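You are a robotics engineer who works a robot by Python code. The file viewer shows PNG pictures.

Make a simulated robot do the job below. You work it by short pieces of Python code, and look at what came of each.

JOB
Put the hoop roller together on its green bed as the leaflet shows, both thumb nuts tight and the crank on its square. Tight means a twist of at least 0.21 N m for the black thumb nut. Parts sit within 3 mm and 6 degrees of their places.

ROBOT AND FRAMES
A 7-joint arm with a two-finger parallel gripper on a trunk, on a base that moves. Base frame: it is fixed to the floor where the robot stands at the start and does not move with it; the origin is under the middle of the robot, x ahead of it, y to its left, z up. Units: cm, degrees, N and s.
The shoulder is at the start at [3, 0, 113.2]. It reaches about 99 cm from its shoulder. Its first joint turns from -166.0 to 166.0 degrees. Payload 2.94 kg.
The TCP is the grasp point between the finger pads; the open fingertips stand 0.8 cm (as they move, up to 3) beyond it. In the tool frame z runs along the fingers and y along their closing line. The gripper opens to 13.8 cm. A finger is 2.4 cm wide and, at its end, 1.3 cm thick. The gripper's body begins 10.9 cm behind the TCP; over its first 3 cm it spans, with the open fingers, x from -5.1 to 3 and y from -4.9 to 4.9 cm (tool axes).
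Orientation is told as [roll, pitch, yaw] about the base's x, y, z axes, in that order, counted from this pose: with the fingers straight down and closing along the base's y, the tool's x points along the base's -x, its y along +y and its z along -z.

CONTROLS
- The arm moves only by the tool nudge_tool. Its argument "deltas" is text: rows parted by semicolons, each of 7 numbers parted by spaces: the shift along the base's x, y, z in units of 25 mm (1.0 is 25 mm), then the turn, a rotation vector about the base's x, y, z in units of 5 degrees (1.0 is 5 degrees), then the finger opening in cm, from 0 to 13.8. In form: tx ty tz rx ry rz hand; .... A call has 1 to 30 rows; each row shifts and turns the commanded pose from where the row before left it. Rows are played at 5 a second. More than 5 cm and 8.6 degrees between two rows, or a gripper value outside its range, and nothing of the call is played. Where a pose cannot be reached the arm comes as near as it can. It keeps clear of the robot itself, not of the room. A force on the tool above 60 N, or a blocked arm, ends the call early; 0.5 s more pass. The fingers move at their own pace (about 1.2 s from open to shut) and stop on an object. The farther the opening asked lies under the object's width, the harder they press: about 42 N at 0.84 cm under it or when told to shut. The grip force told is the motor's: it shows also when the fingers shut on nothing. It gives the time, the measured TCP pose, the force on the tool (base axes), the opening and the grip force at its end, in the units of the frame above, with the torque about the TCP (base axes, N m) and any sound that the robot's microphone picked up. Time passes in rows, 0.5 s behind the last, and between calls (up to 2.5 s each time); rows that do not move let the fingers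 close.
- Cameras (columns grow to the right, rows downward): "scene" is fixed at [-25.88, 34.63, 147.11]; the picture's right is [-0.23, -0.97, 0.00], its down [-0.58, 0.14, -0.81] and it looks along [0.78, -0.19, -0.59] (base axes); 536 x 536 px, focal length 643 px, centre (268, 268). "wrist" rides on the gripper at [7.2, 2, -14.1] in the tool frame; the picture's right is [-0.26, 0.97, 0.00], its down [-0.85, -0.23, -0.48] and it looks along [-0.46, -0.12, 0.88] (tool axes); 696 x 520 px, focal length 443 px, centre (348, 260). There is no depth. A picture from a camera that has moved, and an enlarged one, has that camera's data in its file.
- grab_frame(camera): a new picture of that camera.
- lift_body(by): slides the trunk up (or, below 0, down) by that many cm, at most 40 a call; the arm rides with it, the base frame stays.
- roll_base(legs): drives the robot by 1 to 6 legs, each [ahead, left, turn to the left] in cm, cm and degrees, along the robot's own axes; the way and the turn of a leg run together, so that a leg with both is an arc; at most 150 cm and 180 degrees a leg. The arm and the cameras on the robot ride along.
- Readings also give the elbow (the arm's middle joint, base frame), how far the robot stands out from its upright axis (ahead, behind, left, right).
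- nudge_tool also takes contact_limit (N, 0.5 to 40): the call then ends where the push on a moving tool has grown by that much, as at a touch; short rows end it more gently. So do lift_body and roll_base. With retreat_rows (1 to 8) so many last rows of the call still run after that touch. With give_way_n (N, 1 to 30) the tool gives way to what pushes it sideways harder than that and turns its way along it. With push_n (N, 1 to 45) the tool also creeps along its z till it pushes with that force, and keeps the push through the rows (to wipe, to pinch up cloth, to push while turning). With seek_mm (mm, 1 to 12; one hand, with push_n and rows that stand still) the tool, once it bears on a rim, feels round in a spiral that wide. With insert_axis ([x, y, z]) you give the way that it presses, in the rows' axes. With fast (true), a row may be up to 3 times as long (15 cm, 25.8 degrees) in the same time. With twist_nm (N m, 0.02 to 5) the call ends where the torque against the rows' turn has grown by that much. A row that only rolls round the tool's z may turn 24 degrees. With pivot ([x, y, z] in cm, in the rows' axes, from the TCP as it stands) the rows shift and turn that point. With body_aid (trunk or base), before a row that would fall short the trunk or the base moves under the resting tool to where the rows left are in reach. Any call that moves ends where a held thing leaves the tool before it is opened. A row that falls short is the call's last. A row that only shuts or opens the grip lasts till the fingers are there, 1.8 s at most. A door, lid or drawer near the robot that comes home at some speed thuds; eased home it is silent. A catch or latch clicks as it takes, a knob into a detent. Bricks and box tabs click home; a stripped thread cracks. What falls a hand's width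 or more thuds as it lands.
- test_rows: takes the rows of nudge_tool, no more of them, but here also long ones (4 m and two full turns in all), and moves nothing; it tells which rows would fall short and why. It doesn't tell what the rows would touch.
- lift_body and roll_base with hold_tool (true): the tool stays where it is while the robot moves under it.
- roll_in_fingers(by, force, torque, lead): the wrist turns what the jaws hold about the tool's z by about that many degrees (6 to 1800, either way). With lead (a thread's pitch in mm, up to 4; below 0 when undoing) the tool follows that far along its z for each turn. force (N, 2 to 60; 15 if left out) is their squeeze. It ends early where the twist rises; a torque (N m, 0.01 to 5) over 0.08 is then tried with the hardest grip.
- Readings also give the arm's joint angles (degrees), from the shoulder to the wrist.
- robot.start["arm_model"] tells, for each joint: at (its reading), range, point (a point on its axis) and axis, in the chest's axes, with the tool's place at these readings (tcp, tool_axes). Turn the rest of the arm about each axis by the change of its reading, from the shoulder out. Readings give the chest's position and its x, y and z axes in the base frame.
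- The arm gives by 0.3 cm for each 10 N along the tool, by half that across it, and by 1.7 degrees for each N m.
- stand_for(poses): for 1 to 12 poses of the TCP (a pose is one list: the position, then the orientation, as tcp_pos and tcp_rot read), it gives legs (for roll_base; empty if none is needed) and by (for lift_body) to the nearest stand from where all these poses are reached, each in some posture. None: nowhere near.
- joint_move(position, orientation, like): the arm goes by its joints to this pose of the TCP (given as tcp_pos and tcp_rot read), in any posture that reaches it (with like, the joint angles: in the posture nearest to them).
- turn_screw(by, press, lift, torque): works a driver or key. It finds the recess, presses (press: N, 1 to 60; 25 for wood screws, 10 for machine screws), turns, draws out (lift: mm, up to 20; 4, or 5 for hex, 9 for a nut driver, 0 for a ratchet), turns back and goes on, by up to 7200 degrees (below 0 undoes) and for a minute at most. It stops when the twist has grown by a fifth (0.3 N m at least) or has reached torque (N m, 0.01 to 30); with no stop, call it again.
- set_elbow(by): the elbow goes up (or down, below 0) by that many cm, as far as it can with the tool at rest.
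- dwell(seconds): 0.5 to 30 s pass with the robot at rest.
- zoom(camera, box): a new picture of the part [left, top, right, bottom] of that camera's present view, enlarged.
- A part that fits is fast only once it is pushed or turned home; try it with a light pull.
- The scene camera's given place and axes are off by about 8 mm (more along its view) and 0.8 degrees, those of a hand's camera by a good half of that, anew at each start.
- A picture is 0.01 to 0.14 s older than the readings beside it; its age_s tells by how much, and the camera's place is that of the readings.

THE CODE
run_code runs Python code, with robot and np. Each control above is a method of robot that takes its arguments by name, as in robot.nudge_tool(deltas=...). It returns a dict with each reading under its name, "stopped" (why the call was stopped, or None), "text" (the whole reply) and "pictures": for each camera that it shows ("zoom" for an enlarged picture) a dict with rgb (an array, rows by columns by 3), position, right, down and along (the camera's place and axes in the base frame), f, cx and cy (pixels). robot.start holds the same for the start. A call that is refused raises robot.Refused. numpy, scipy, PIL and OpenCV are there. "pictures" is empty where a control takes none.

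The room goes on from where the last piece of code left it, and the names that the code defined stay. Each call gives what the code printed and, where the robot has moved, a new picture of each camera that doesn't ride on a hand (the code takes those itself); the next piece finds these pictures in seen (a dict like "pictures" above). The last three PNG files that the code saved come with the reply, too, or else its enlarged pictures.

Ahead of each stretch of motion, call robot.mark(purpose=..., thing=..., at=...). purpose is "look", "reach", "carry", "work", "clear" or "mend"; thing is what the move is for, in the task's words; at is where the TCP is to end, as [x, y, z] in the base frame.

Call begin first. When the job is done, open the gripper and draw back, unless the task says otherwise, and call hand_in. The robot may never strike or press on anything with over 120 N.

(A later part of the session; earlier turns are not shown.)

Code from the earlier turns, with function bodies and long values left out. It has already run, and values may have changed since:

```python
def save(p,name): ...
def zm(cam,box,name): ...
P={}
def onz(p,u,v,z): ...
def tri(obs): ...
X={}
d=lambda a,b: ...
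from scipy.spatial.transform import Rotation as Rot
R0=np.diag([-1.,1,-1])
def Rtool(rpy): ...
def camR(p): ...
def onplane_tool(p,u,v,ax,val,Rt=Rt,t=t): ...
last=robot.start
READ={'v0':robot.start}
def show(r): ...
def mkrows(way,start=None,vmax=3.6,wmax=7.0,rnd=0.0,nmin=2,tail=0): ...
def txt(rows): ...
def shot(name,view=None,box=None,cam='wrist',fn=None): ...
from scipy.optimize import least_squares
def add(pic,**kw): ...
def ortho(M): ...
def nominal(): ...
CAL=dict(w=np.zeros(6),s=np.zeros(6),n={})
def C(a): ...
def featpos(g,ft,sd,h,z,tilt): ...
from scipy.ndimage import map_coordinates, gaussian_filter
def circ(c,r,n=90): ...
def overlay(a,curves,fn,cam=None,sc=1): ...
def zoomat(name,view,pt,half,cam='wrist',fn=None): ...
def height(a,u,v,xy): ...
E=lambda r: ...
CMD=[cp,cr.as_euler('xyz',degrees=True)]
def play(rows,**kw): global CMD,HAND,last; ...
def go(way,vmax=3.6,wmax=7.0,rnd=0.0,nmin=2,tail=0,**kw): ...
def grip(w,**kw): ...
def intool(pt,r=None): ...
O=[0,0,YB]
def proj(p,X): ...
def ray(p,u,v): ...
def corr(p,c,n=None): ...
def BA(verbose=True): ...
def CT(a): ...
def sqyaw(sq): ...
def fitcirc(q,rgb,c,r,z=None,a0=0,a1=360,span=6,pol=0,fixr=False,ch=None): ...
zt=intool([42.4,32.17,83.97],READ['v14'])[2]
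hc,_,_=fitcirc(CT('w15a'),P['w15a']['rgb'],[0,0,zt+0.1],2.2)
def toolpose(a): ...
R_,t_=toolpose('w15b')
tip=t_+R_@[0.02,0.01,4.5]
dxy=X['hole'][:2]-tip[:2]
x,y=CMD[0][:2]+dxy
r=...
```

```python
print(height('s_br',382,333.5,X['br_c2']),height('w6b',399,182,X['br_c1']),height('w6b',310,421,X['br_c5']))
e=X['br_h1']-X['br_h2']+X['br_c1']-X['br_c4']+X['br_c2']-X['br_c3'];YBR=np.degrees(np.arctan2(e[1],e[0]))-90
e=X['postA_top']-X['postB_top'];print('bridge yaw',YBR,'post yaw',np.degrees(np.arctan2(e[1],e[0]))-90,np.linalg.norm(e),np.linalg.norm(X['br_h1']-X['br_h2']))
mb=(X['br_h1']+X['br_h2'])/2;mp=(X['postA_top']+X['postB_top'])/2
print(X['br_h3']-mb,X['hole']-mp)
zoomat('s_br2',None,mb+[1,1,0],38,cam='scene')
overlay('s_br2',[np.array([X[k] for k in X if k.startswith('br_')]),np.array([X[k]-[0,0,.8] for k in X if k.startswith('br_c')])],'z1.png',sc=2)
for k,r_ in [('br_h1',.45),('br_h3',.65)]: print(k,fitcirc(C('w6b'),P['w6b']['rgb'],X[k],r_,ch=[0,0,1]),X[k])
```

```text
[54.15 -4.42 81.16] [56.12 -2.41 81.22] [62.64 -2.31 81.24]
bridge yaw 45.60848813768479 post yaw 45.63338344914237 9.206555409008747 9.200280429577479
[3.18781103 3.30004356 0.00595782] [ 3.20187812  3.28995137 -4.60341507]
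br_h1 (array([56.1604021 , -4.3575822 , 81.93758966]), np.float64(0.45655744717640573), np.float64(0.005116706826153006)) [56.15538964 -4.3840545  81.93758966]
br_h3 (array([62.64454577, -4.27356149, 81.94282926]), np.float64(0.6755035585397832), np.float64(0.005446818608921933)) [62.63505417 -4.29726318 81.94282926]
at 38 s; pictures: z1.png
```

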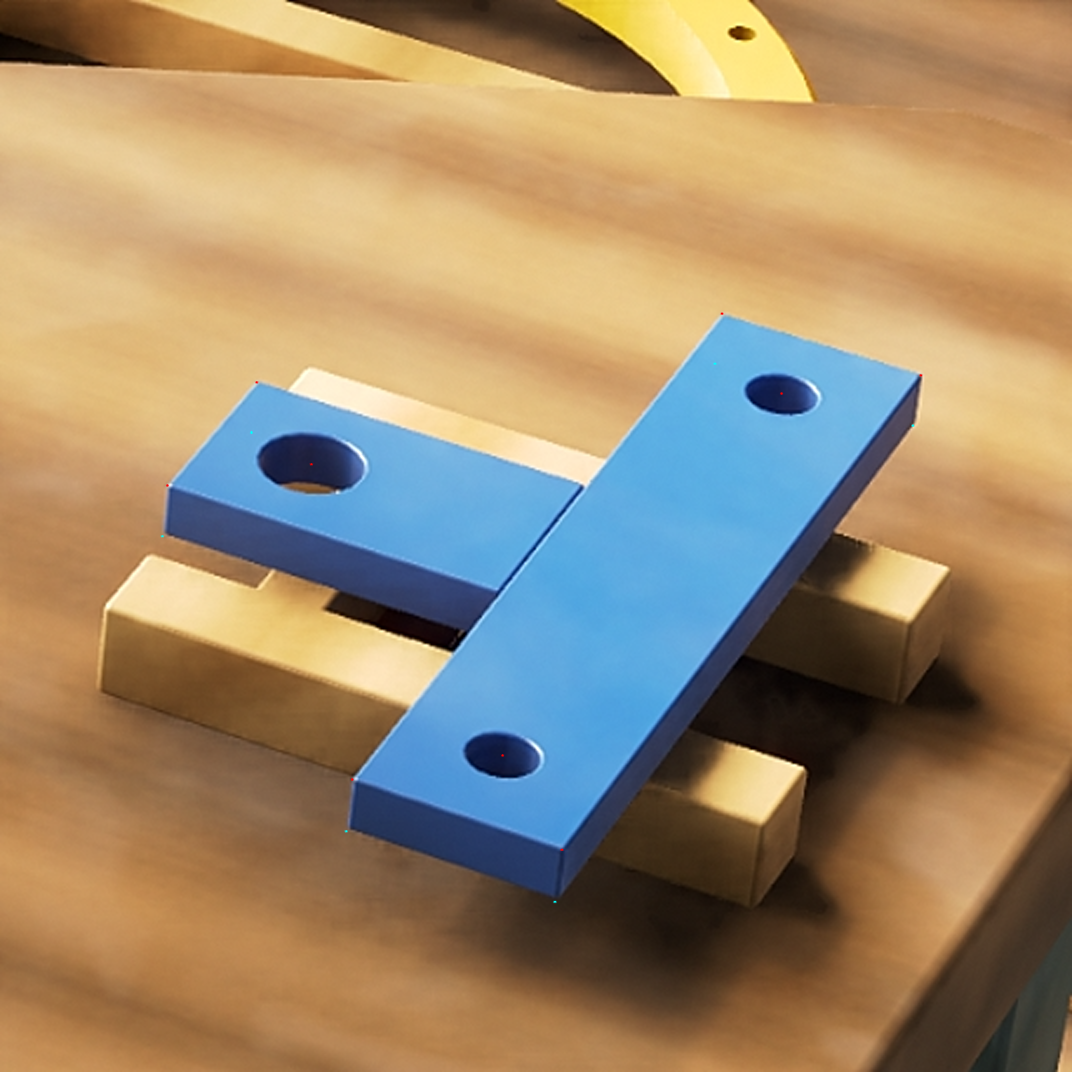

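```python
fw=np.array([np.cos(np.radians(45.62)),np.sin(np.radians(45.62)),0]);lf=np.array([-fw[1],fw[0],0])
gp=mb+2.95*fw;x,y,_=gp;c=CMD[0];print(gp)
robot.mark(purpose='clear',thing='brass drive roller',at=[c[0],c[1],95])
r=grip(6.0)
robot.mark(purpose='reach',thing='blue bridge',at=[x,y,84.25])
r=go([([c[0],c[1],95.6],O,6.0),([c[0]+3.2,c[1]-6,95.6],O,5.6),([x,y,89],O,4.4),([x,y,85.6],O,4.4)],rnd=2.0,vmax=3.2)
shot('w17','v17',fn='w.png')
zoomat('w17a','v17',gp-fw*1.5,170)
overlay('w17a',[np.array([X[k] for k in X if k.startswith('br_')]),circ(X['br_h1'],.455,16),circ(X['br_h2'],.455,16),circ(X['br_h3'],.675,16)],'z1.png')
zoomat('s_d17',None,X['hole']+[0,0,3.5],45,cam='scene',fn='z2.png');
```

```text
[61.51051415 -5.48889198 81.93687144]
{'time': 38.9, 'stopped': None, 'tcp_pos': [51.3, 14.34, 85.48], 'tcp_rot': [-0.1, 0.1, 45.5], 'force': [-0.3, 0.2, -0.4], 'torque': [-0.05, -0.01, 0.0], 'gripper_width': 6.0, 'grasp_force': 0.1, 'joint angles': [-4.5, 42.0, 15.9, 100.8, -16.9, 39.5, -15.9]}
  cmd [51.44 14.33 85.25] [ 0.    0.   45.71]
   ['mean force: [-0.1, 0.11, -0.61]']
{'time': 42.3, 'stopped': None, 'tcp_pos': [61.42, -5.53, 85.7], 'tcp_rot': [0.0, -0.2, 45.7], 'force': [-1.2, -0.7, 0.4], 'torque': [0.01, 0.01, 0.01], 'gripper_width': 4.32, 'grasp_force': 0.0, 'joint angles': [14.7, 51.6, 14.6, 80.3, -14.8, 49.8, -41.5]}
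  cmd [61.51 -5.49 85.6 ] [ 0.    0.   45.71]
at 42 s; pictures: scene, w.png, z1.png, z2.png
```

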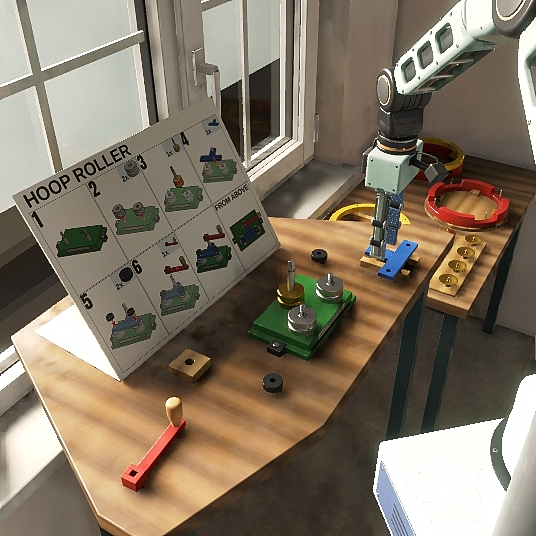

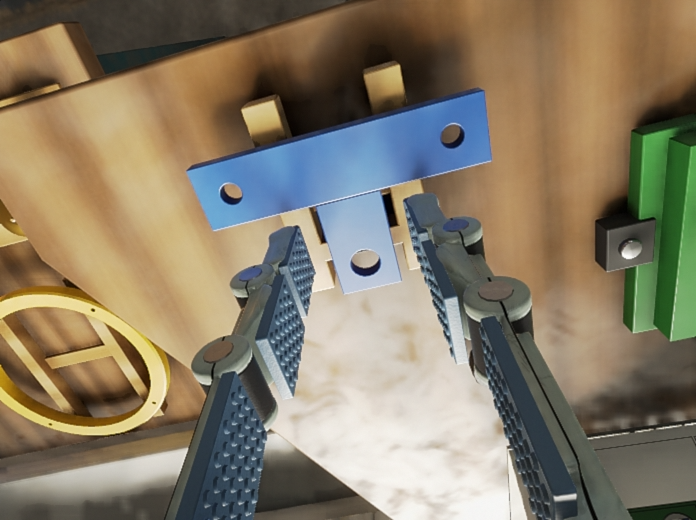

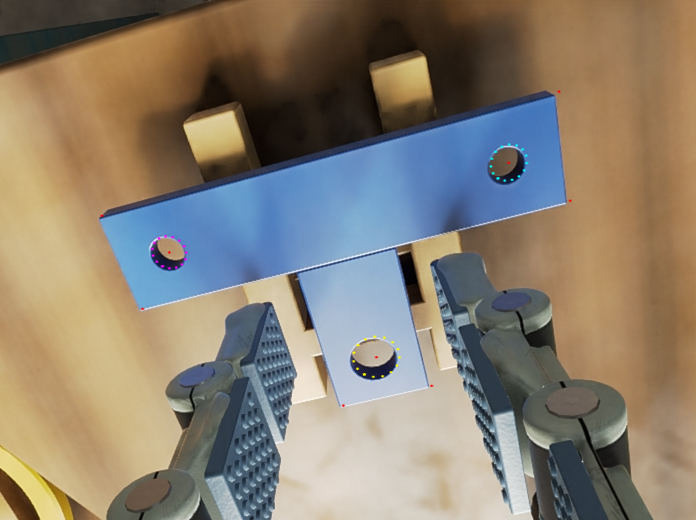

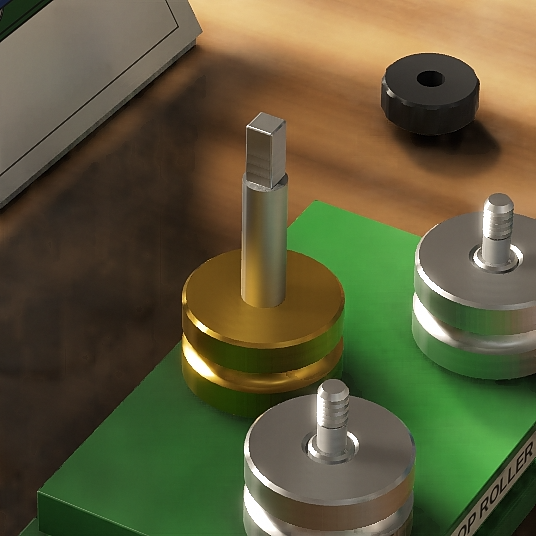

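```python
def brpose(obs,z0):
    """bridge pose in the tool frame from (pic,model point,u,v); model: x forward, y left, z up, origin mid-bar top"""
    def f(p):
        R=Rot.from_rotvec(p[3:]).as_matrix()@R0
        return np.concatenate([proj(CT(a),R@m+p[:3])-[u,v] for a,m,u,v in obs])
    so=least_squares(f,[2.9,0,z0,0,0,0]);return so.x[:3],np.degrees(so.x[3:]),np.abs(so.fun).max()
MB=dict(h1=[0,4.6,0],h2=[0,-4.6,0],h3=[4.6,0,0],c1=[1.38,5.98,0],c4=[1.38,-5.98,0],c5=[5.98,1.38,0],c6=[5.98,-1.38,0],c2=[-1.38,5.98,0],c3=[-1.38,-5.98,0])
o=dict(h1=(506,164.5),h2=(167.5,252.5),h3=(373.5,359),c1=(566.5,203),c4=(140,309.5),c5=(428,387),c6=(340.5,406),c2=(555,95),c3=(100,217))
pb=brpose([('w17a',np.array(MB[k]),u,v) for k,(u,v) in o.items()],3.7);print(pb)
dz=pb[0][2]+0.8-2.96-0.12;print('down by',dz)
if 1.2<dz<1.8:
    tgt=CMD[0]-[0,0,dz]+lf*pb[0][1]
    r=go([(tgt,O,4.4)],vmax=0.6,contact_limit=4)
    zoomat('s_g18','v18',gp,25,cam='scene',fn='z2.png')
    zoomat('w18a','v18',gp,110,fn='z1.png')
```

```text
(array([2.98755387, 0.00157783, 3.71570582]), array([-0.1412068 ,  0.05215667,  0.18116338]), np.float64(0.7229406066034585))
down by 1.4357058213665699
{'time': 44.1, 'stopped': "stopped in row 5: the force on the tool changed by as much as was asked; the commanded pose now lies on the row's line, as far along as the tool got", 'tcp_pos': [61.54, -5.55, 84.46], 'tcp_rot': [0.0, -0.2, 45.7], 'force': [0.8, -0.2, -0.3], 'torque': [-0.05, -0.02, -0.03], 'gripper_width': 4.32, 'grasp_force': 0.1, 'joint angles': [14.5, 52.9, 14.3, 80.3, -15.0, 48.5, -41.4]}
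  cmd [61.54 -5.55 84.46] [ 0.  -0.2 45.7]
   ["stopped in row 5: the force on the tool changed by as much as was asked; the commanded pose now lies on the row's line, as far along as the tool got"]
at 44 s; pictures: scene, z2.png, z1.png
```

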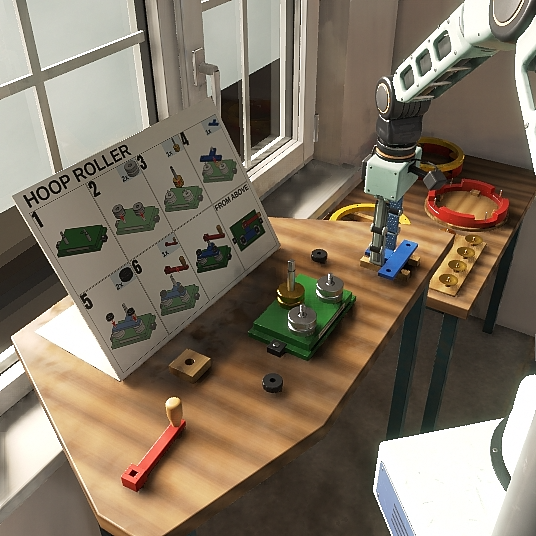

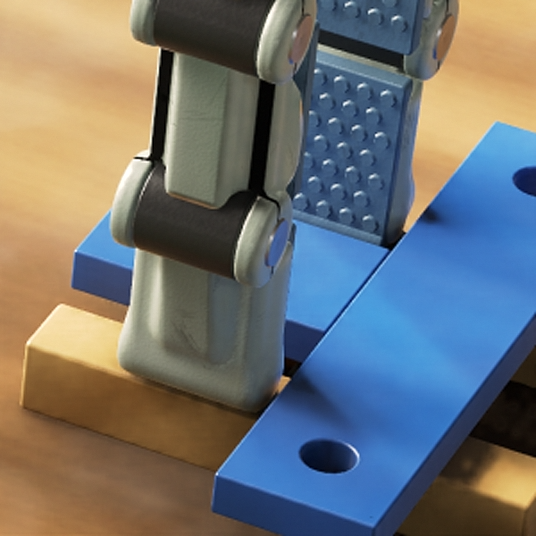

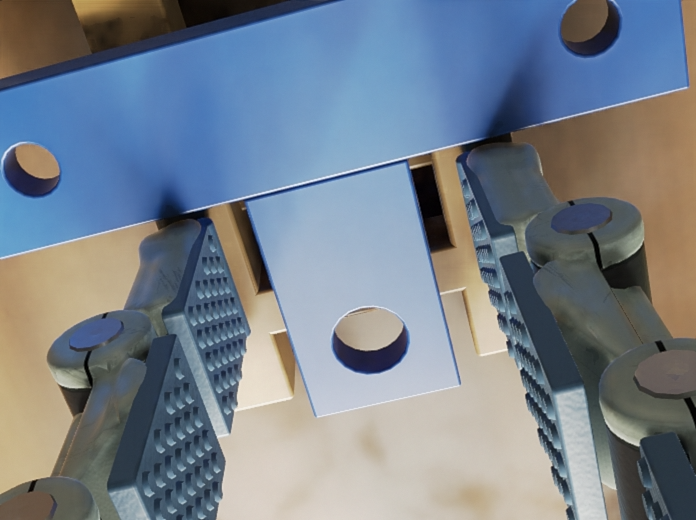

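```python
o=dict(h1=(590.5,26),h2=(31.5,169.5),h3=(371,340.5),c1=(687,88),c5=(459,386),c6=(315,417))
print(brpose([('w18a',np.array(MB[k]),u,v) for k,(u,v) in o.items()],2.5))
CMD=[np.array([61.51,-5.49,84.46]),np.array(O)]
r=grip(1.8)
zoomat('w19a','v19',gp-fw*1.5,170,fn='z1.png')
if 2.4<r['gripper_width']<3.0:
    x,y,_=mp+2.99*fw;c=CMD[0]
    robot.mark(purpose='carry',thing='blue bridge',at=[x,y,88.1])
    r=go([([c[0],c[1],90],O,1.8),([c[0]-2,c[1]+4,95.2],O,1.8),([x+1.5,y-3,95.4],O,1.8),([x,y,94.8],O,1.8)],rnd=2.0,vmax=3.0)
    shot('w20','v20',fn='w.png')
    zoomat('s_g20','v20',[x-1,y-1,89],55,cam='scene',fn='z2.png')
```

```text
(array([2.98288518, 0.00804667, 2.44819189]), array([1.05373828, 0.14376892, 0.50566803]), np.float64(1.211262677443699))
{'time': 44.8, 'stopped': None, 'tcp_pos': [61.54, -5.55, 84.45], 'tcp_rot': [0.0, -0.2, 45.7], 'force': [0.2, -0.1, 0.2], 'torque': [-0.04, -0.03, 0.01], 'gripper_width': 2.79, 'grasp_force': 39.6, 'joint angles': [14.5, 52.9, 14.3, 80.3, -15.1, 48.6, -41.4]}
  cmd [61.51 -5.49 84.46] [ 0.    0.   45.71]
   ['mean force: [0.21, 0.21, 0.07]']
{'time': 47.6, 'stopped': None, 'tcp_pos': [50.33, 13.24, 94.58], 'tcp_rot': [0.0, 0.2, 45.7], 'force': [0.1, -0.4, -2.5], 'torque': [0.03, -0.06, 0.01], 'gripper_width': 2.79, 'grasp_force': 38.8, 'joint angles': [-1.6, 30.9, 18.1, 102.0, -12.3, 49.2, -20.3]}
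  cmd [50.37 13.16 94.8 ] [ 0.    0.   45.71]
at 48 s; pictures: scene, z1.png, w.png, z2.png
```

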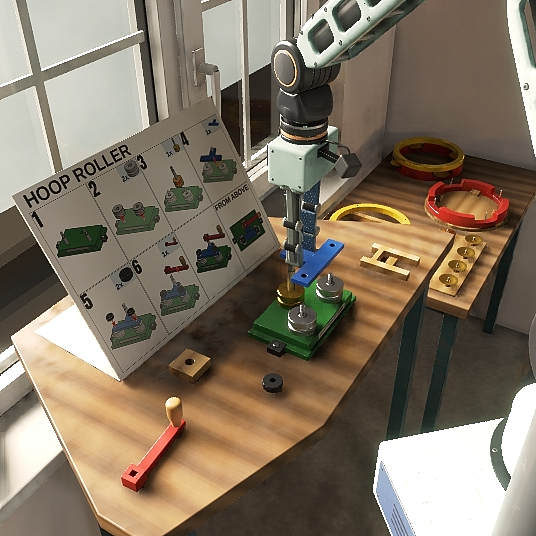

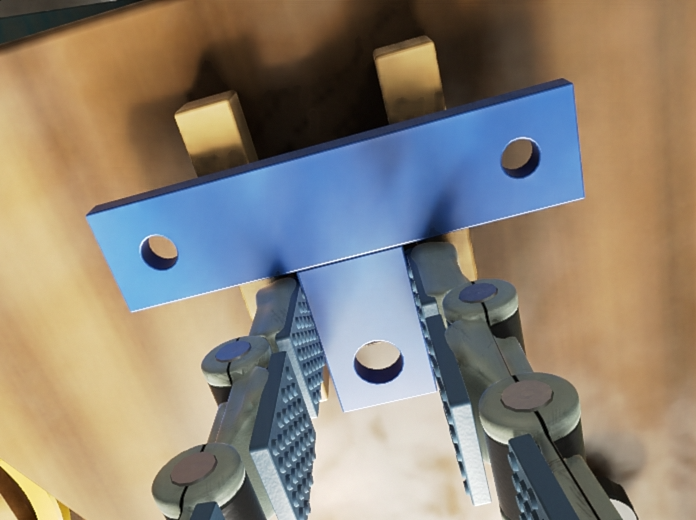

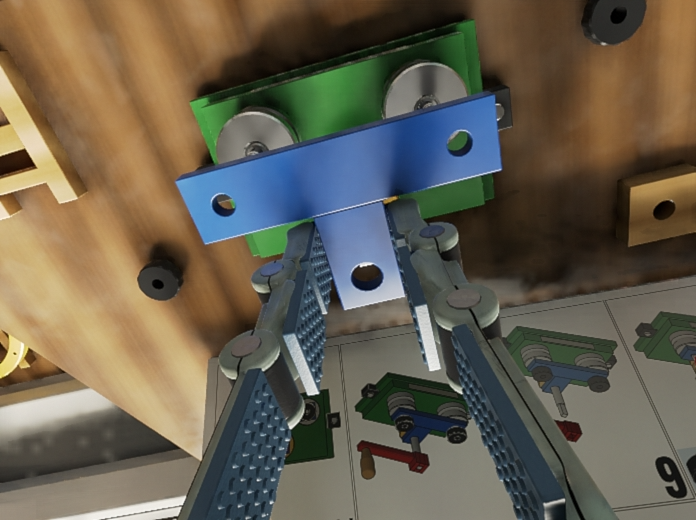

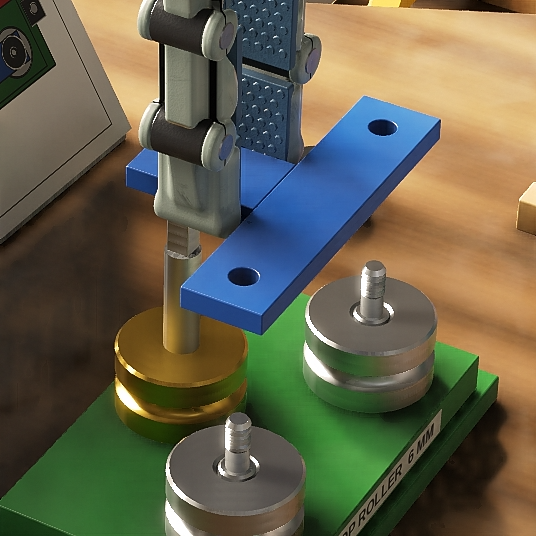

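```python
shot('w20a','v20',[160,10,530,315],fn='z1.png')
o=dict(h1=(520,158.5),h2=(159,252),h3=(379,362.5),c1=(584.5,198),c4=(131,311.5),c5=(436,392),c6=(344,412),c2=(573,83),c3=(86,216))
print('at grip',brpose([('w19a',np.array(MB[k]),u,v) for k,(u,v) in o.items()],2.5))
for a in ['w19a','w20a']:
    for m,r_ in [([2.98,4.6,2.46],.455),([2.98,-4.6,2.46],.455),([-1.62,0,2.46],.675)]:
        print(a,fitcirc(CT(a),P[a]['rgb'],m,r_,ch=[0,0,1],span=4))
q=C('s_g20')
print('scene: holes',onz(q,243.5,276.5,92.13),onz(q,382.5,128,92.13),'studs',onz(q,238,419,86.79),onz(q,374,265.5,86.79))
```

```text
at grip (array([ 2.99585945, -0.01822553,  2.41363113]), array([-0.58834061,  0.20267792, -0.20107047]), np.float64(1.174754677020701))
w19a (array([2.96670093, 4.6047837 , 2.46      ]), np.float64(0.46487882073436076), np.float64(0.0054295828566164606))
w19a (array([ 2.95123932, -4.62062868,  2.46      ]), np.float64(0.4609799703920104), np.float64(0.006208226658556998))
w19a (array([-1.6477792 , -0.00050184,  2.46      ]), np.float64(0.6871182912780849), np.float64(0.007303130690844428))
w20a (array([2.96126724, 4.6067424 , 2.46      ]), np.float64(0.46688669649477693), np.float64(0.00555068651290852))
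w20a (array([ 2.95155635, -4.62434404,  2.46      ]), np.float64(0.4624483322072392), np.float64(0.005680858055436333))
w20a (array([-1.66048357, -0.00283841,  2.46      ]), np.float64(0.6872062204506358), np.float64(0.006196226817844874))
scene: holes [45.2250838 14.1353067 92.13     ] [51.79123377  7.72402676 92.13      ] studs [44.97615918 14.24642958 86.79      ] [51.56923439  7.80355137 86.79      ]
at 48 s; pictures: z1.png
```

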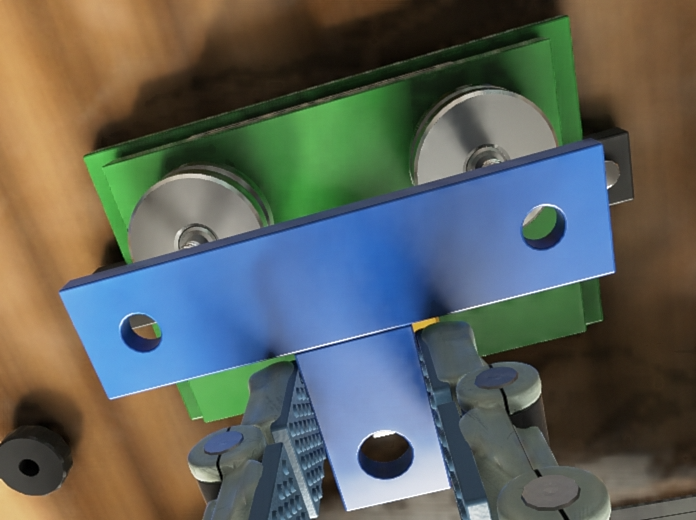

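```python
add('w20a',bedc1=(549,40),bedc2=(585,332),bedc3=(205.5,423),bedc4=(104,168),nutR=(29,467),hb1=(542.5,227),hb2=(141,332.5))
add('s_g20',hb1=(243.5,276.5),hb2=(382.5,128),postA_top=(238,419),postB_top=(374,265.5));add('w20',nutL=(619,15))
BA(['postA_top','postB_top','hole','hb1','hb2'])
R_,t_=toolpose('w20a');print(t_,Rot.from_matrix(R_@R0).as_euler('xyz',degrees=True))
H=[t_+R_@np.array(m) for m in ([2.97,4.59,2.42],[2.96,-4.61,2.42],[-1.64,0,2.42])];print(np.round(H,2))
dxy=(X['postA_top']+X['postB_top']-H[0]-H[1])[:2]/2;print(dxy)
if np.linalg.norm(dxy)<0.25:
    x,y=CMD[0][:2]+dxy
    r=go([([x,y,93.6],O,1.8),([x,y,90.5],O,1.8)],vmax=0.6,contact_limit=5)
    shot('w21','v21',fn='w.png')
    zoomat('s_g21','v21',[x-1.5,y-1.5,87],42,cam='scene',fn='z2.png')
    shot('w21a','v21',[160,50,530,315],fn='z1.png')
```

```text
w [-0.05  0.45 -0.07 -0.59 -0.71  0.07  0.22 -0.13] +- [0.07 0.06 0.03 0.02 0.07 0.14 0.22 0.23]
s [-0.23 -0.97 -0.06 -0.41 -0.9  -1.52 -0.54  0.85] +- [0.07 0.08 0.05 0.13 0.18 0.56 0.54 1.55]
g [[1.19, 0.0, 0.0], [1.15, 0.17, 3.18], [1.16, 0.27, 7.16], [1.3, 1.41, 3.51], [1.29, 1.53, 7.51], [-2.02, 4.91, -12.13], [2.18, 4.91, -12.14], [-1.97, 4.97, -16.35], [2.17, 4.9, -16.3]] {'v0': (13.8, [0.796, 0.003]), 'v1': (10.39, [2.137, -0.001]), 'v2': (6.28, [2.862, -0.001])}
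worst [(4.2, 'k1', 's_g0'), (3.4, 'k2', 's_g1'), (3.3, 'p2F', 'w1fl'), (3.1, 'p1F', 'w2fl'), (3.1, 'p1B', 'w1fr'), (3.0, 'tipF', 'w0fl'), (3.0, 'k1', 's_g1'), (2.8, 'p1F', 'w0fr')] median 0.7
{'v0': [0.03, -0.02, -0.05, 0.03, 0.01, 0.01], 'v1': [-0.05, 0.04, 0.01, -0.02, -0.02, -0.01], 'v11': [0.08, 0.0, 0.12, 0.11, 0.13, -0.06], 'v12': [-0.03, 0.05, 0.0, -0.07, -0.03, -0.04], 'v15': [0.06, -0.05, -0.11, 0.06, 0.01, 0.01], 'v2': [0.05, 0.04, -0.02, -0.03, 0.03, 0.01], 'v20': [-0.07, -0.03, -0.0, 0.0, -0.03, 0.05], 'v3': [-0.0, -0.01, -0.02, 0.01, -0.02, 0.02], 'v4': [0.03, -0.05, 0.0, 0.08, 0.05, -0.0], 'v6': [-0.01, -0.0, 0.12, -0.08, -0.01, 0.09], 'v7': [-0.02, 0.05, 0.01, -0.06, -0.01, -0.03], 'v8': [0.01, 0.04, 0.02, -0.04, 0.01, -0.0], 'v9': [-0.02, -0.03, -0.02, 0.04, -0.03, 0.01]}
postA_top [44.98 14.24 86.79] [0.03 0.02 0.15]
postB_top [51.56  7.8  86.78] [0.03 0.02 0.15]
hole [51.47 14.31 82.18] [0.04 0.03 0.15]
hb1 [44.95 14.19 92.33] [0.04 0.03 0.16]
hb2 [51.51  7.82 92.33] [0.06 0.03 0.17]
[50.35022079 13.18969648 94.65040236] [-0.02951473  0.30781067 45.74211091]
[[44.98 14.26 92.24]
 [51.58  7.84 92.25]
 [51.49 14.35 92.22]]
[-0.01205934 -0.02950655]
{'time': 50.1, 'stopped': None, 'tcp_pos': [50.37, 13.08, 90.4], 'tcp_rot': [0.1, 0.1, 45.7], 'force': [0.8, -0.8, -2.9], 'torque': [0.04, -0.05, -0.01], 'gripper_width': 2.79, 'grasp_force': 38.9, 'joint angles': [-2.6, 35.2, 16.7, 103.3, -14.0, 43.7, -19.1]}
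  cmd [50.36 13.13 90.5 ] [ 0.    0.   45.71]
at 50 s; pictures: scene, w.png, z2.png, z1.png
```

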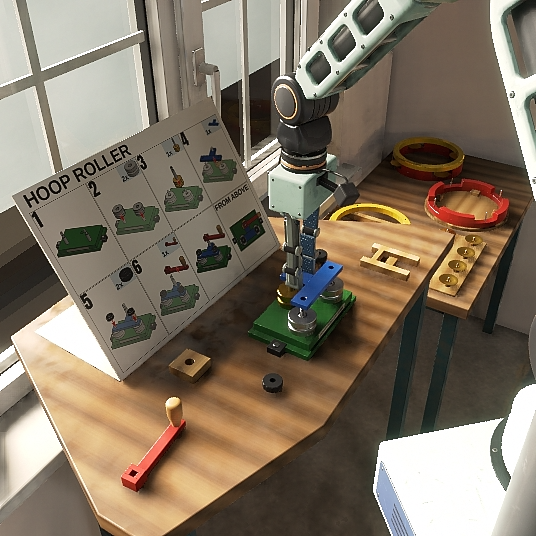

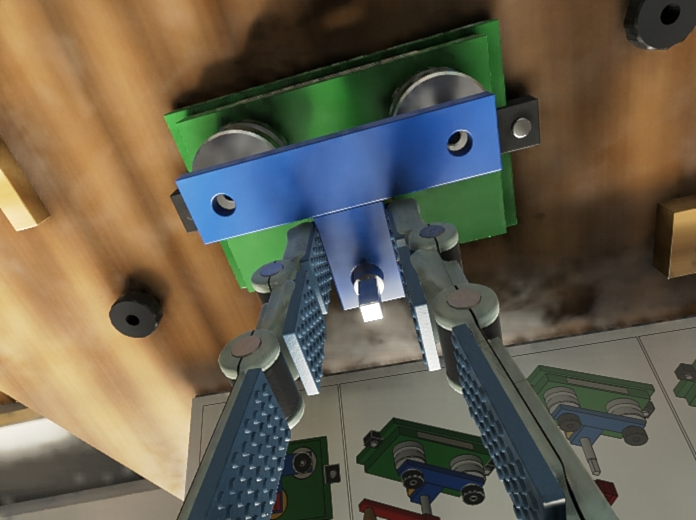

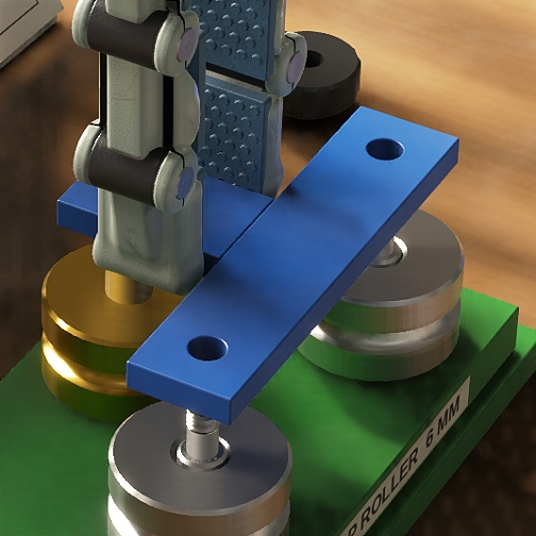

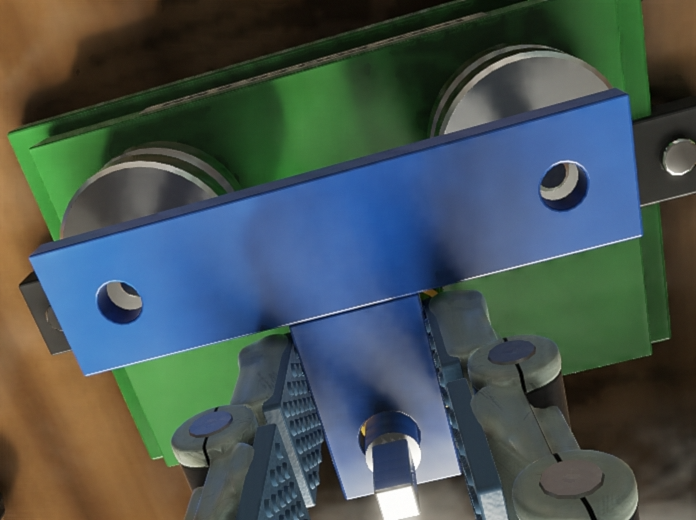

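```python
r=go([([x,y+0.02,87.85],O,1.8)],vmax=0.4,contact_limit=7)
shot('w22','v22',fn='w.png')
zoomat('s_g22','v22',[x-1.5,y-1.5,86],42,cam='scene',fn='z2.png')
shot('w22a','v22',[160,70,530,360],fn='z1.png');
```

```text
{'time': 52.6, 'stopped': "stopped in row 9: the force on the tool changed by as much as was asked; the commanded pose now lies on the row's line, as far along as the tool got", 'tcp_pos': [50.3, 13.24, 88.17], 'tcp_rot': [0.1, 0.1, 45.7], 'force': [0.0, 0.3, -1.2], 'torque': [0.04, -0.03, 0.01], 'gripper_width': 2.79, 'grasp_force': 39.0, 'joint angles': [-3.3, 37.5, 15.9, 103.7, -14.8, 41.0, -18.4]}
  cmd [50.3  13.24 88.17] [ 0.1  0.1 45.7]
   ["stopped in row 9: the force on the tool changed by as much as was asked; the commanded pose now lies on the row's line, as far along as the tool got"]
at 53 s; pictures: scene, w.png, z2.png, z1.png
```

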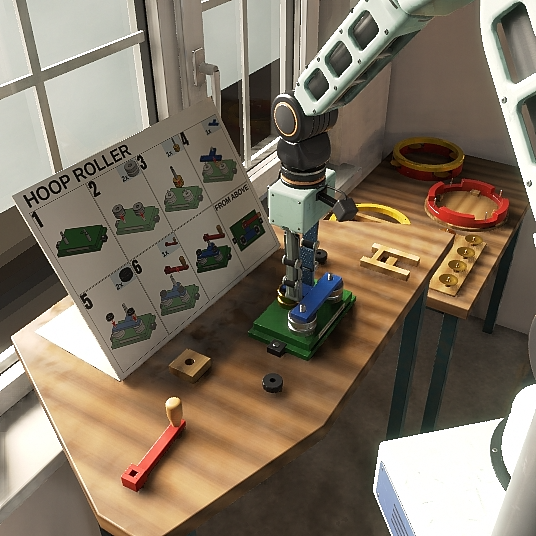

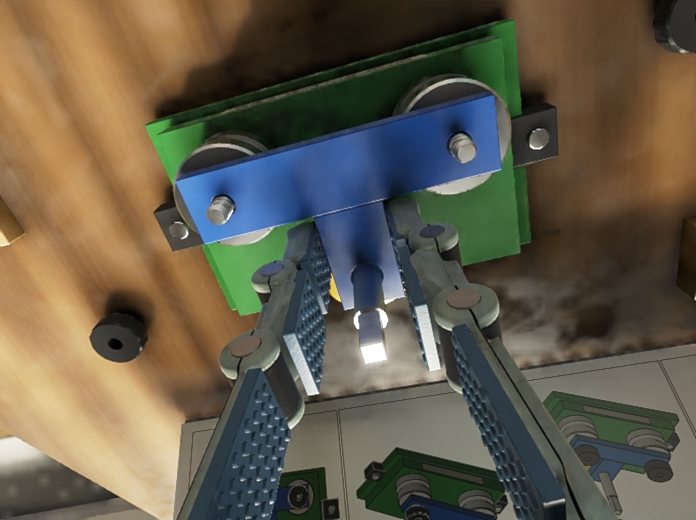

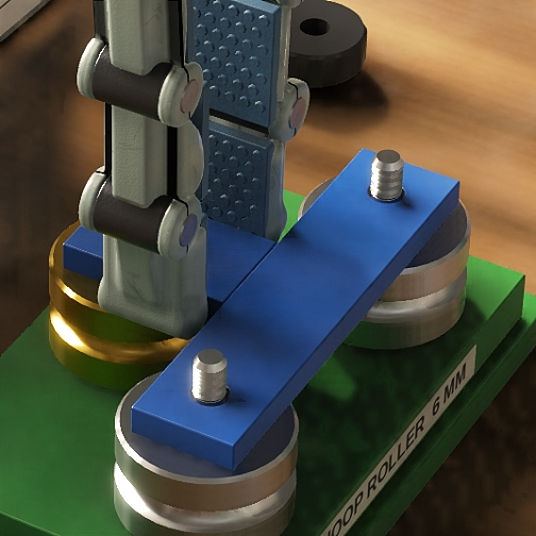

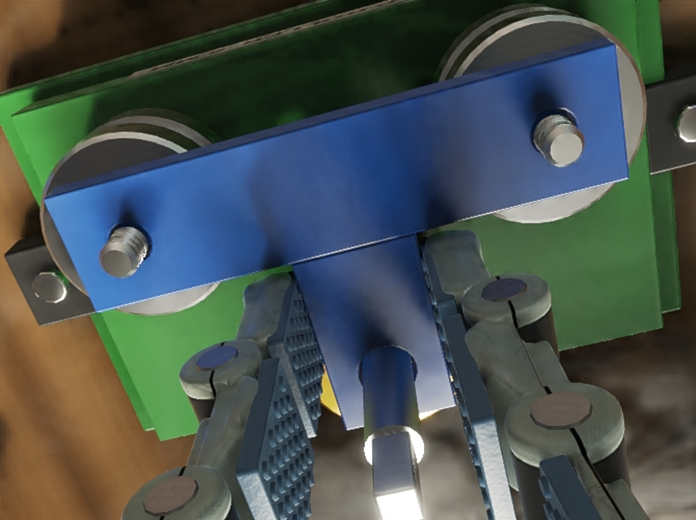

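```python
zoomat('s_th',None,X['postA_top']-[0,0,.6],9,cam='scene')
overlay('s_th',[np.array([X['postA_top']+[-.38,.11,-z] for z in np.arange(0,1.3,.2)])],'z1.png')
zoomat('w_th','v22',X['postB_top']-[0,0,.5],25,fn='z2.png')
zoomat('s_nL',None,X['nutL']-[0,0,.6],18,cam='scene')
overlay('s_nL',[circ(X['nutL'],1.5,30),circ(X['nutL']-[0,0,1.1],1.5,30)],'z3.png')
```

```text
at 53 s; pictures: z1.png, z2.png, z3.png
```

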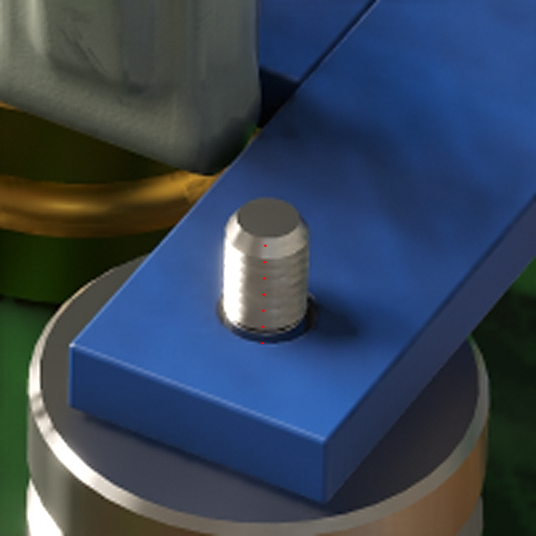

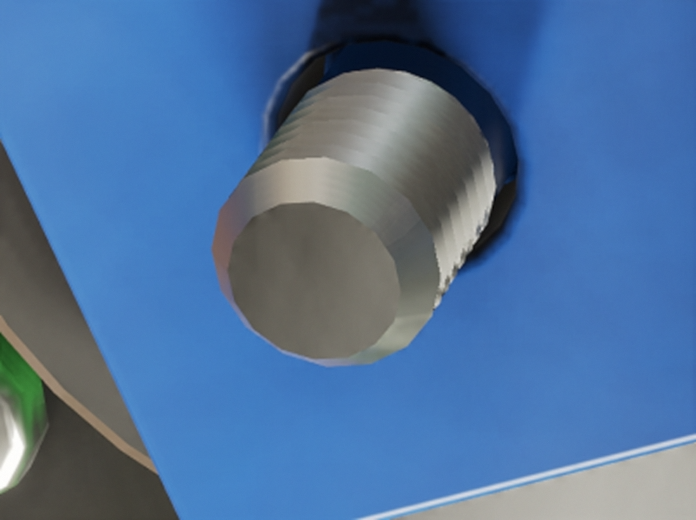

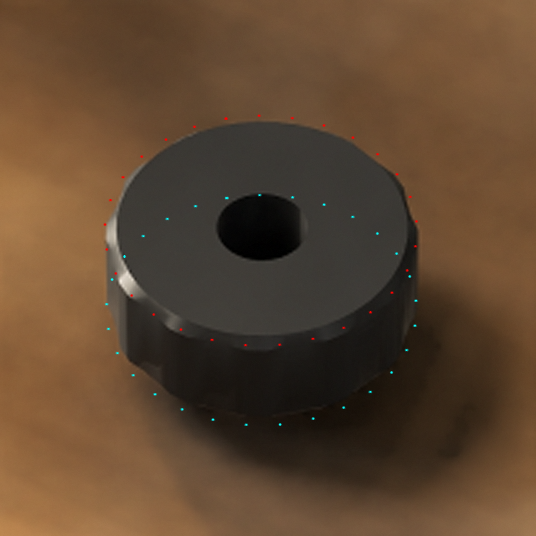

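```python
CMD=[np.array([x,y+0.02,88.17]),np.array(O)]
c=CMD[0];x,y,_=X['nutR'];print(X['nutR'])
robot.mark(purpose='clear',thing='blue bridge',at=[c[0],c[1],95])
r=grip(4.6)
robot.mark(purpose='reach',thing='black thumb nut',at=[x,y,83.35])
r=go([([c[0],c[1],95.5],O,4.6),([c[0]+5.5,c[1]-2.9,95.5],O,4.6),([x,y,88.5],O,4.6),([x,y,83.35],O,4.6)],rnd=2.0,vmax=3.0)
shot('w23','v23',fn='w.png')
zoomat('w23a','v23',X['nutR'],80)
overlay('w23a',[circ(X['nutR'],1.4,30),circ(X['nutR'],.43,16)],'z1.png')
zt=intool(X['nutR'])[2];print(fitcirc(CT('w23a'),P['w23a']['rgb'],[0,0,zt],.43,span=12,pol=1))
zoomat('s_d23',None,mp+fw*1.5-[0,0,1],45,cam='scene',fn='z2.png');
```

```text
[64.75153068  5.60478921 81.38174938]
{'time': 53.1, 'stopped': None, 'tcp_pos': [50.31, 13.25, 88.18], 'tcp_rot': [0.1, 0.1, 45.7], 'force': [0.3, -0.1, -0.3], 'torque': [-0.04, -0.01, 0.01], 'gripper_width': 4.63, 'grasp_force': 0.0, 'joint angles': [-3.3, 37.6, 15.9, 103.7, -14.8, 40.9, -18.4]}
  cmd [50.36 13.15 88.17] [ 0.    0.   45.71]
   ['mean force: [0.29, -0.11, -0.5]']
{'time': 56.2, 'stopped': None, 'tcp_pos': [64.68, 5.45, 83.13], 'tcp_rot': [0.0, 0.1, 45.7], 'force': [0.2, -0.5, -0.4], 'torque': [-0.02, 0.04, 0.0], 'gripper_width': 4.63, 'grasp_force': 0.0, 'joint angles': [2.7, 58.8, 13.9, 70.3, -15.1, 52.7, -31.8]}
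  cmd [64.75  5.6  83.35] [ 0.    0.   45.71]
(array([-0.06077953, -0.05259403,  1.74796742]), np.float64(0.4320428040716085), np.float64(0.0010963473699335258))
at 56 s; pictures: scene, w.png, z1.png, z2.png
```

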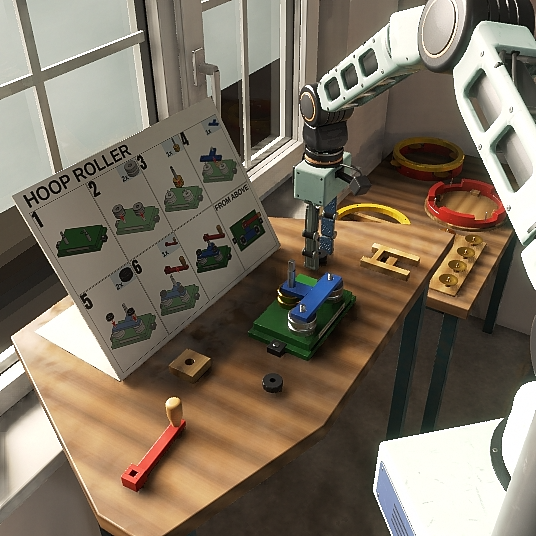

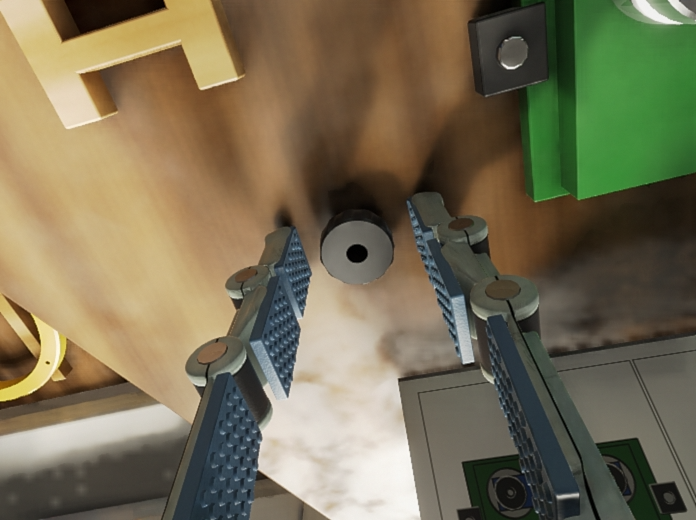

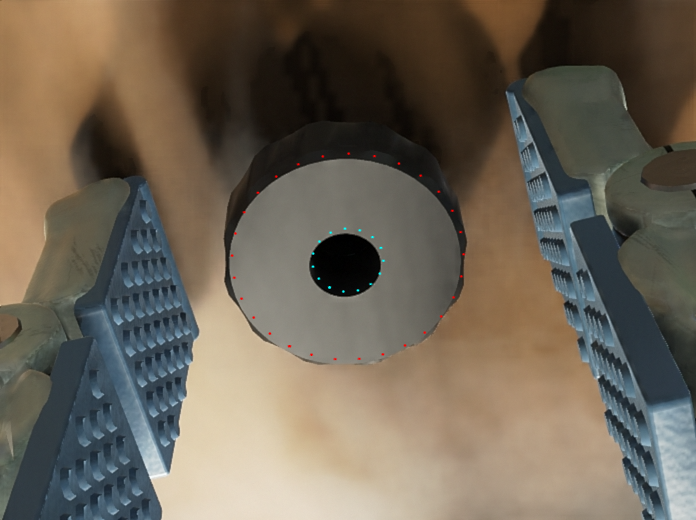

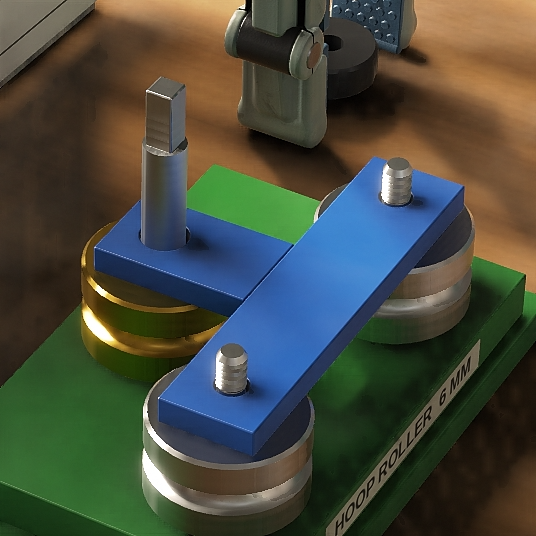

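```python
def viewfit(view,obs,sr=0.08,sp=0.08):
    def f(n):
        return np.r_[np.concatenate([(proj(corr(P[a],CAL['w'],n),X[k] if isinstance(k,str) else k)-[u,v])/(0.5+P[a]['f']/2500) for a,k,u,v in obs]),n[:3]/sr,n[3:]/sp]
    so=least_squares(f,np.zeros(6));CAL['n'][view]=so.x
    R_,t_=toolpose(obs[0][0]);print('viewfit',so.x.round(2),'maxres',np.abs(so.fun).max().round(1),'tcp',t_.round(2),Rot.from_matrix(R_@R0).as_euler('xyz',degrees=True).round(2))
    return R_,t_
R_,t_=viewfit('v23',[('w23a','nutR',345,265),('w23','clampB',514,51.5),('w23','bedc3',577.5,199.5)])
nt=R_.T@(X['nutR']-t_);print(nt)
dv=-nt[0]*fw+nt[1]*lf+[0,0,max(0,1.97-nt[2])];print(dv)
x,y,_=X['postB_top']
way=[([CMD[0][0],CMD[0][1],87],[0,0,52],2.0),([x+6,y-1.2,92.5],[0,0,95],2.0),([x,y,91.3],[0,0,135],2.0)]
print(robot.test_rows(deltas=txt(mkrows(way,start=(CMD[0],CMD[1],2.0),rnd=2.0)+[[0,0,-0.4,0,0,0,2]]+[[0,0,0,0,0,-9,2]]*6))['text'])
```

```text
viewfit [ 0.01  0.02  0.02 -0.06 -0.   -0.  ] maxres 1.0 tcp [64.7   5.62 83.1 ] [ 0.01  0.1  45.69]
[-0.03391951 -0.04712104  1.72096   ]
[ 0.05740198 -0.00871427  0.24904   ]
every row is in reach
at 56 s; pictures: scene
```

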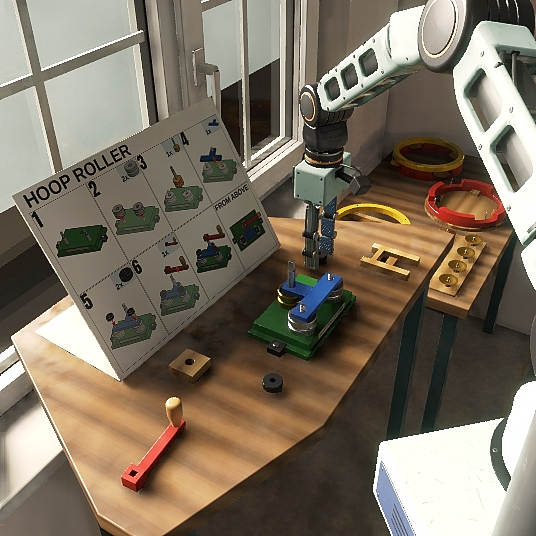

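```python
r=play([[0.04/2.5,0,0.22/2.5,0,0,0,3.8],[0,0,0,0,0,0,3.4],[0,0,0,0,0,0,2.0]])
zoomat('w24a','v24',X['nutR'],80);shot('w24','v24')
NT=intool(X['nutR'])[2];print(fitcirc(CT('w24a'),P['w24a']['rgb'],[0,0,NT],.43,span=12,pol=1))
if 2.6<r['gripper_width']<3.2:
    robot.mark(purpose='carry',thing='black thumb nut',at=[x,y,90.2])
    way[0]=([CMD[0][0],CMD[0][1],87],[0,0,50],2.0)
    r=go(way,rnd=2.0,vmax=3.0,wmax=8.0)
    shot('w25','v25',fn='w.png')
    zoomat('s_g25','v25',[x,y,87.5],30,cam='scene',fn='z2.png')
    zoomat('w25a','v25',np.array(last['tcp_pos'])-[0,0,3],80,fn='z1.png')
    print(fitcirc(CT('w25a'),P['w25a']['rgb'],[0,0,NT],.43,span=12,pol=1))
```

```text
{'time': 57.4, 'stopped': None, 'tcp_pos': [64.83, 5.54, 83.45], 'tcp_rot': [-0.1, 0.0, 45.7], 'force': [-0.2, -0.2, 0.0], 'torque': [0.03, 0.02, 0.0], 'gripper_width': 2.96, 'grasp_force': 35.8, 'joint angles': [2.7, 58.4, 13.9, 70.4, -15.0, 52.9, -31.8]}
  cmd [64.79  5.6  83.57] [ 0.    0.   45.71]
   ['mean force: [-0.02, 0.09, -0.49]']
(array([-0.05772538,  0.0041782 ,  2.06807048]), np.float64(0.43235190840240517), np.float64(0.0010498231796853552))
{'time': 60.6, 'stopped': None, 'tcp_pos': [51.43, 7.69, 91.29], 'tcp_rot': [0.1, 0.1, 135.4], 'force': [0.2, -0.5, 0.0], 'torque': [0.02, 0.01, 0.02], 'gripper_width': 2.96, 'grasp_force': 35.4, 'joint angles': [18.4, 38.5, 36.4, 103.5, -30.0, 47.9, -102.6]}
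  cmd [51.56  7.8  91.3 ] [  0.   0. 135.]
(array([-0.06776502, -0.02016539,  2.06807048]), np.float64(0.41722865093337796), np.float64(0.01131994487507998))
at 61 s; pictures: scene, w.png, z2.png, z1.png
```

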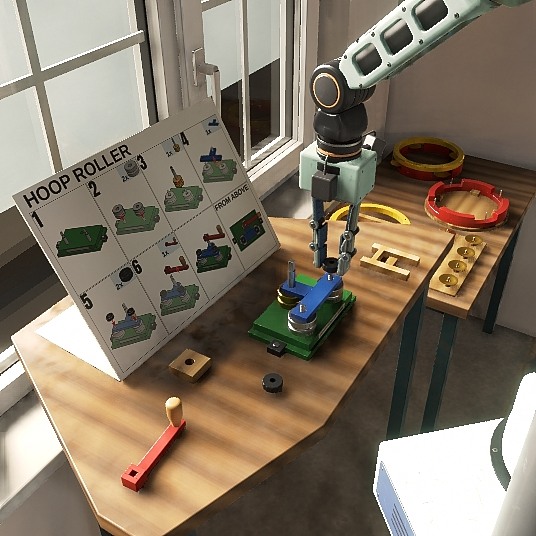

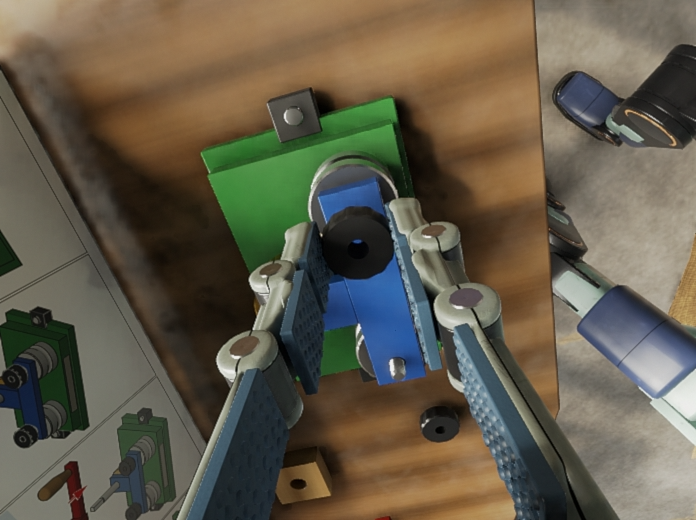

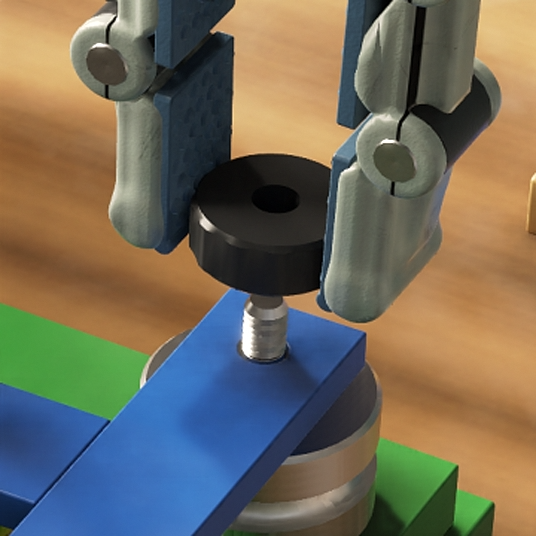

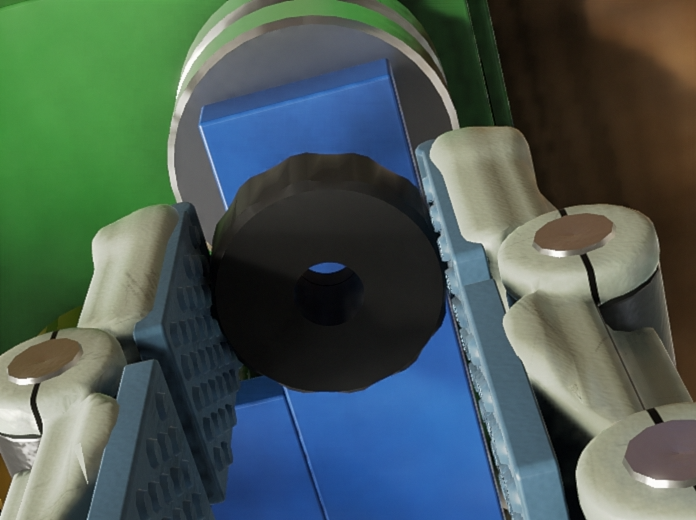

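```python
shot('w25b','v25',[190,70,420,200],fn='z1.png')
shot('w25c','v25',[350,330,480,460],fn='z2.png')
shot('w25d','v25',[500,20,696,470],fn='z3.png')
for u,v in [(620,110),(640,340)]:
    for z in (0,40,70): 
        p_=onz(C('w25'),u,v,z);print((u,v),p_.round(0),proj(C('s0'),p_).round(0))
```

```text
(620, 110) [ -7. -15.   0.] [532. 851.]
(620, 110) [17. -9. 40.] [475. 607.]
(620, 110) [35. -4. 70.] [429. 408.]
(640, 340) [-63.  29.   0.] [ 432. 1794.]
(640, 340) [-17.  19.  40.] [399. 958.]
(640, 340) [17. 11. 70.] [383. 532.]
at 61 s; pictures: z1.png, z2.png, z3.png
```

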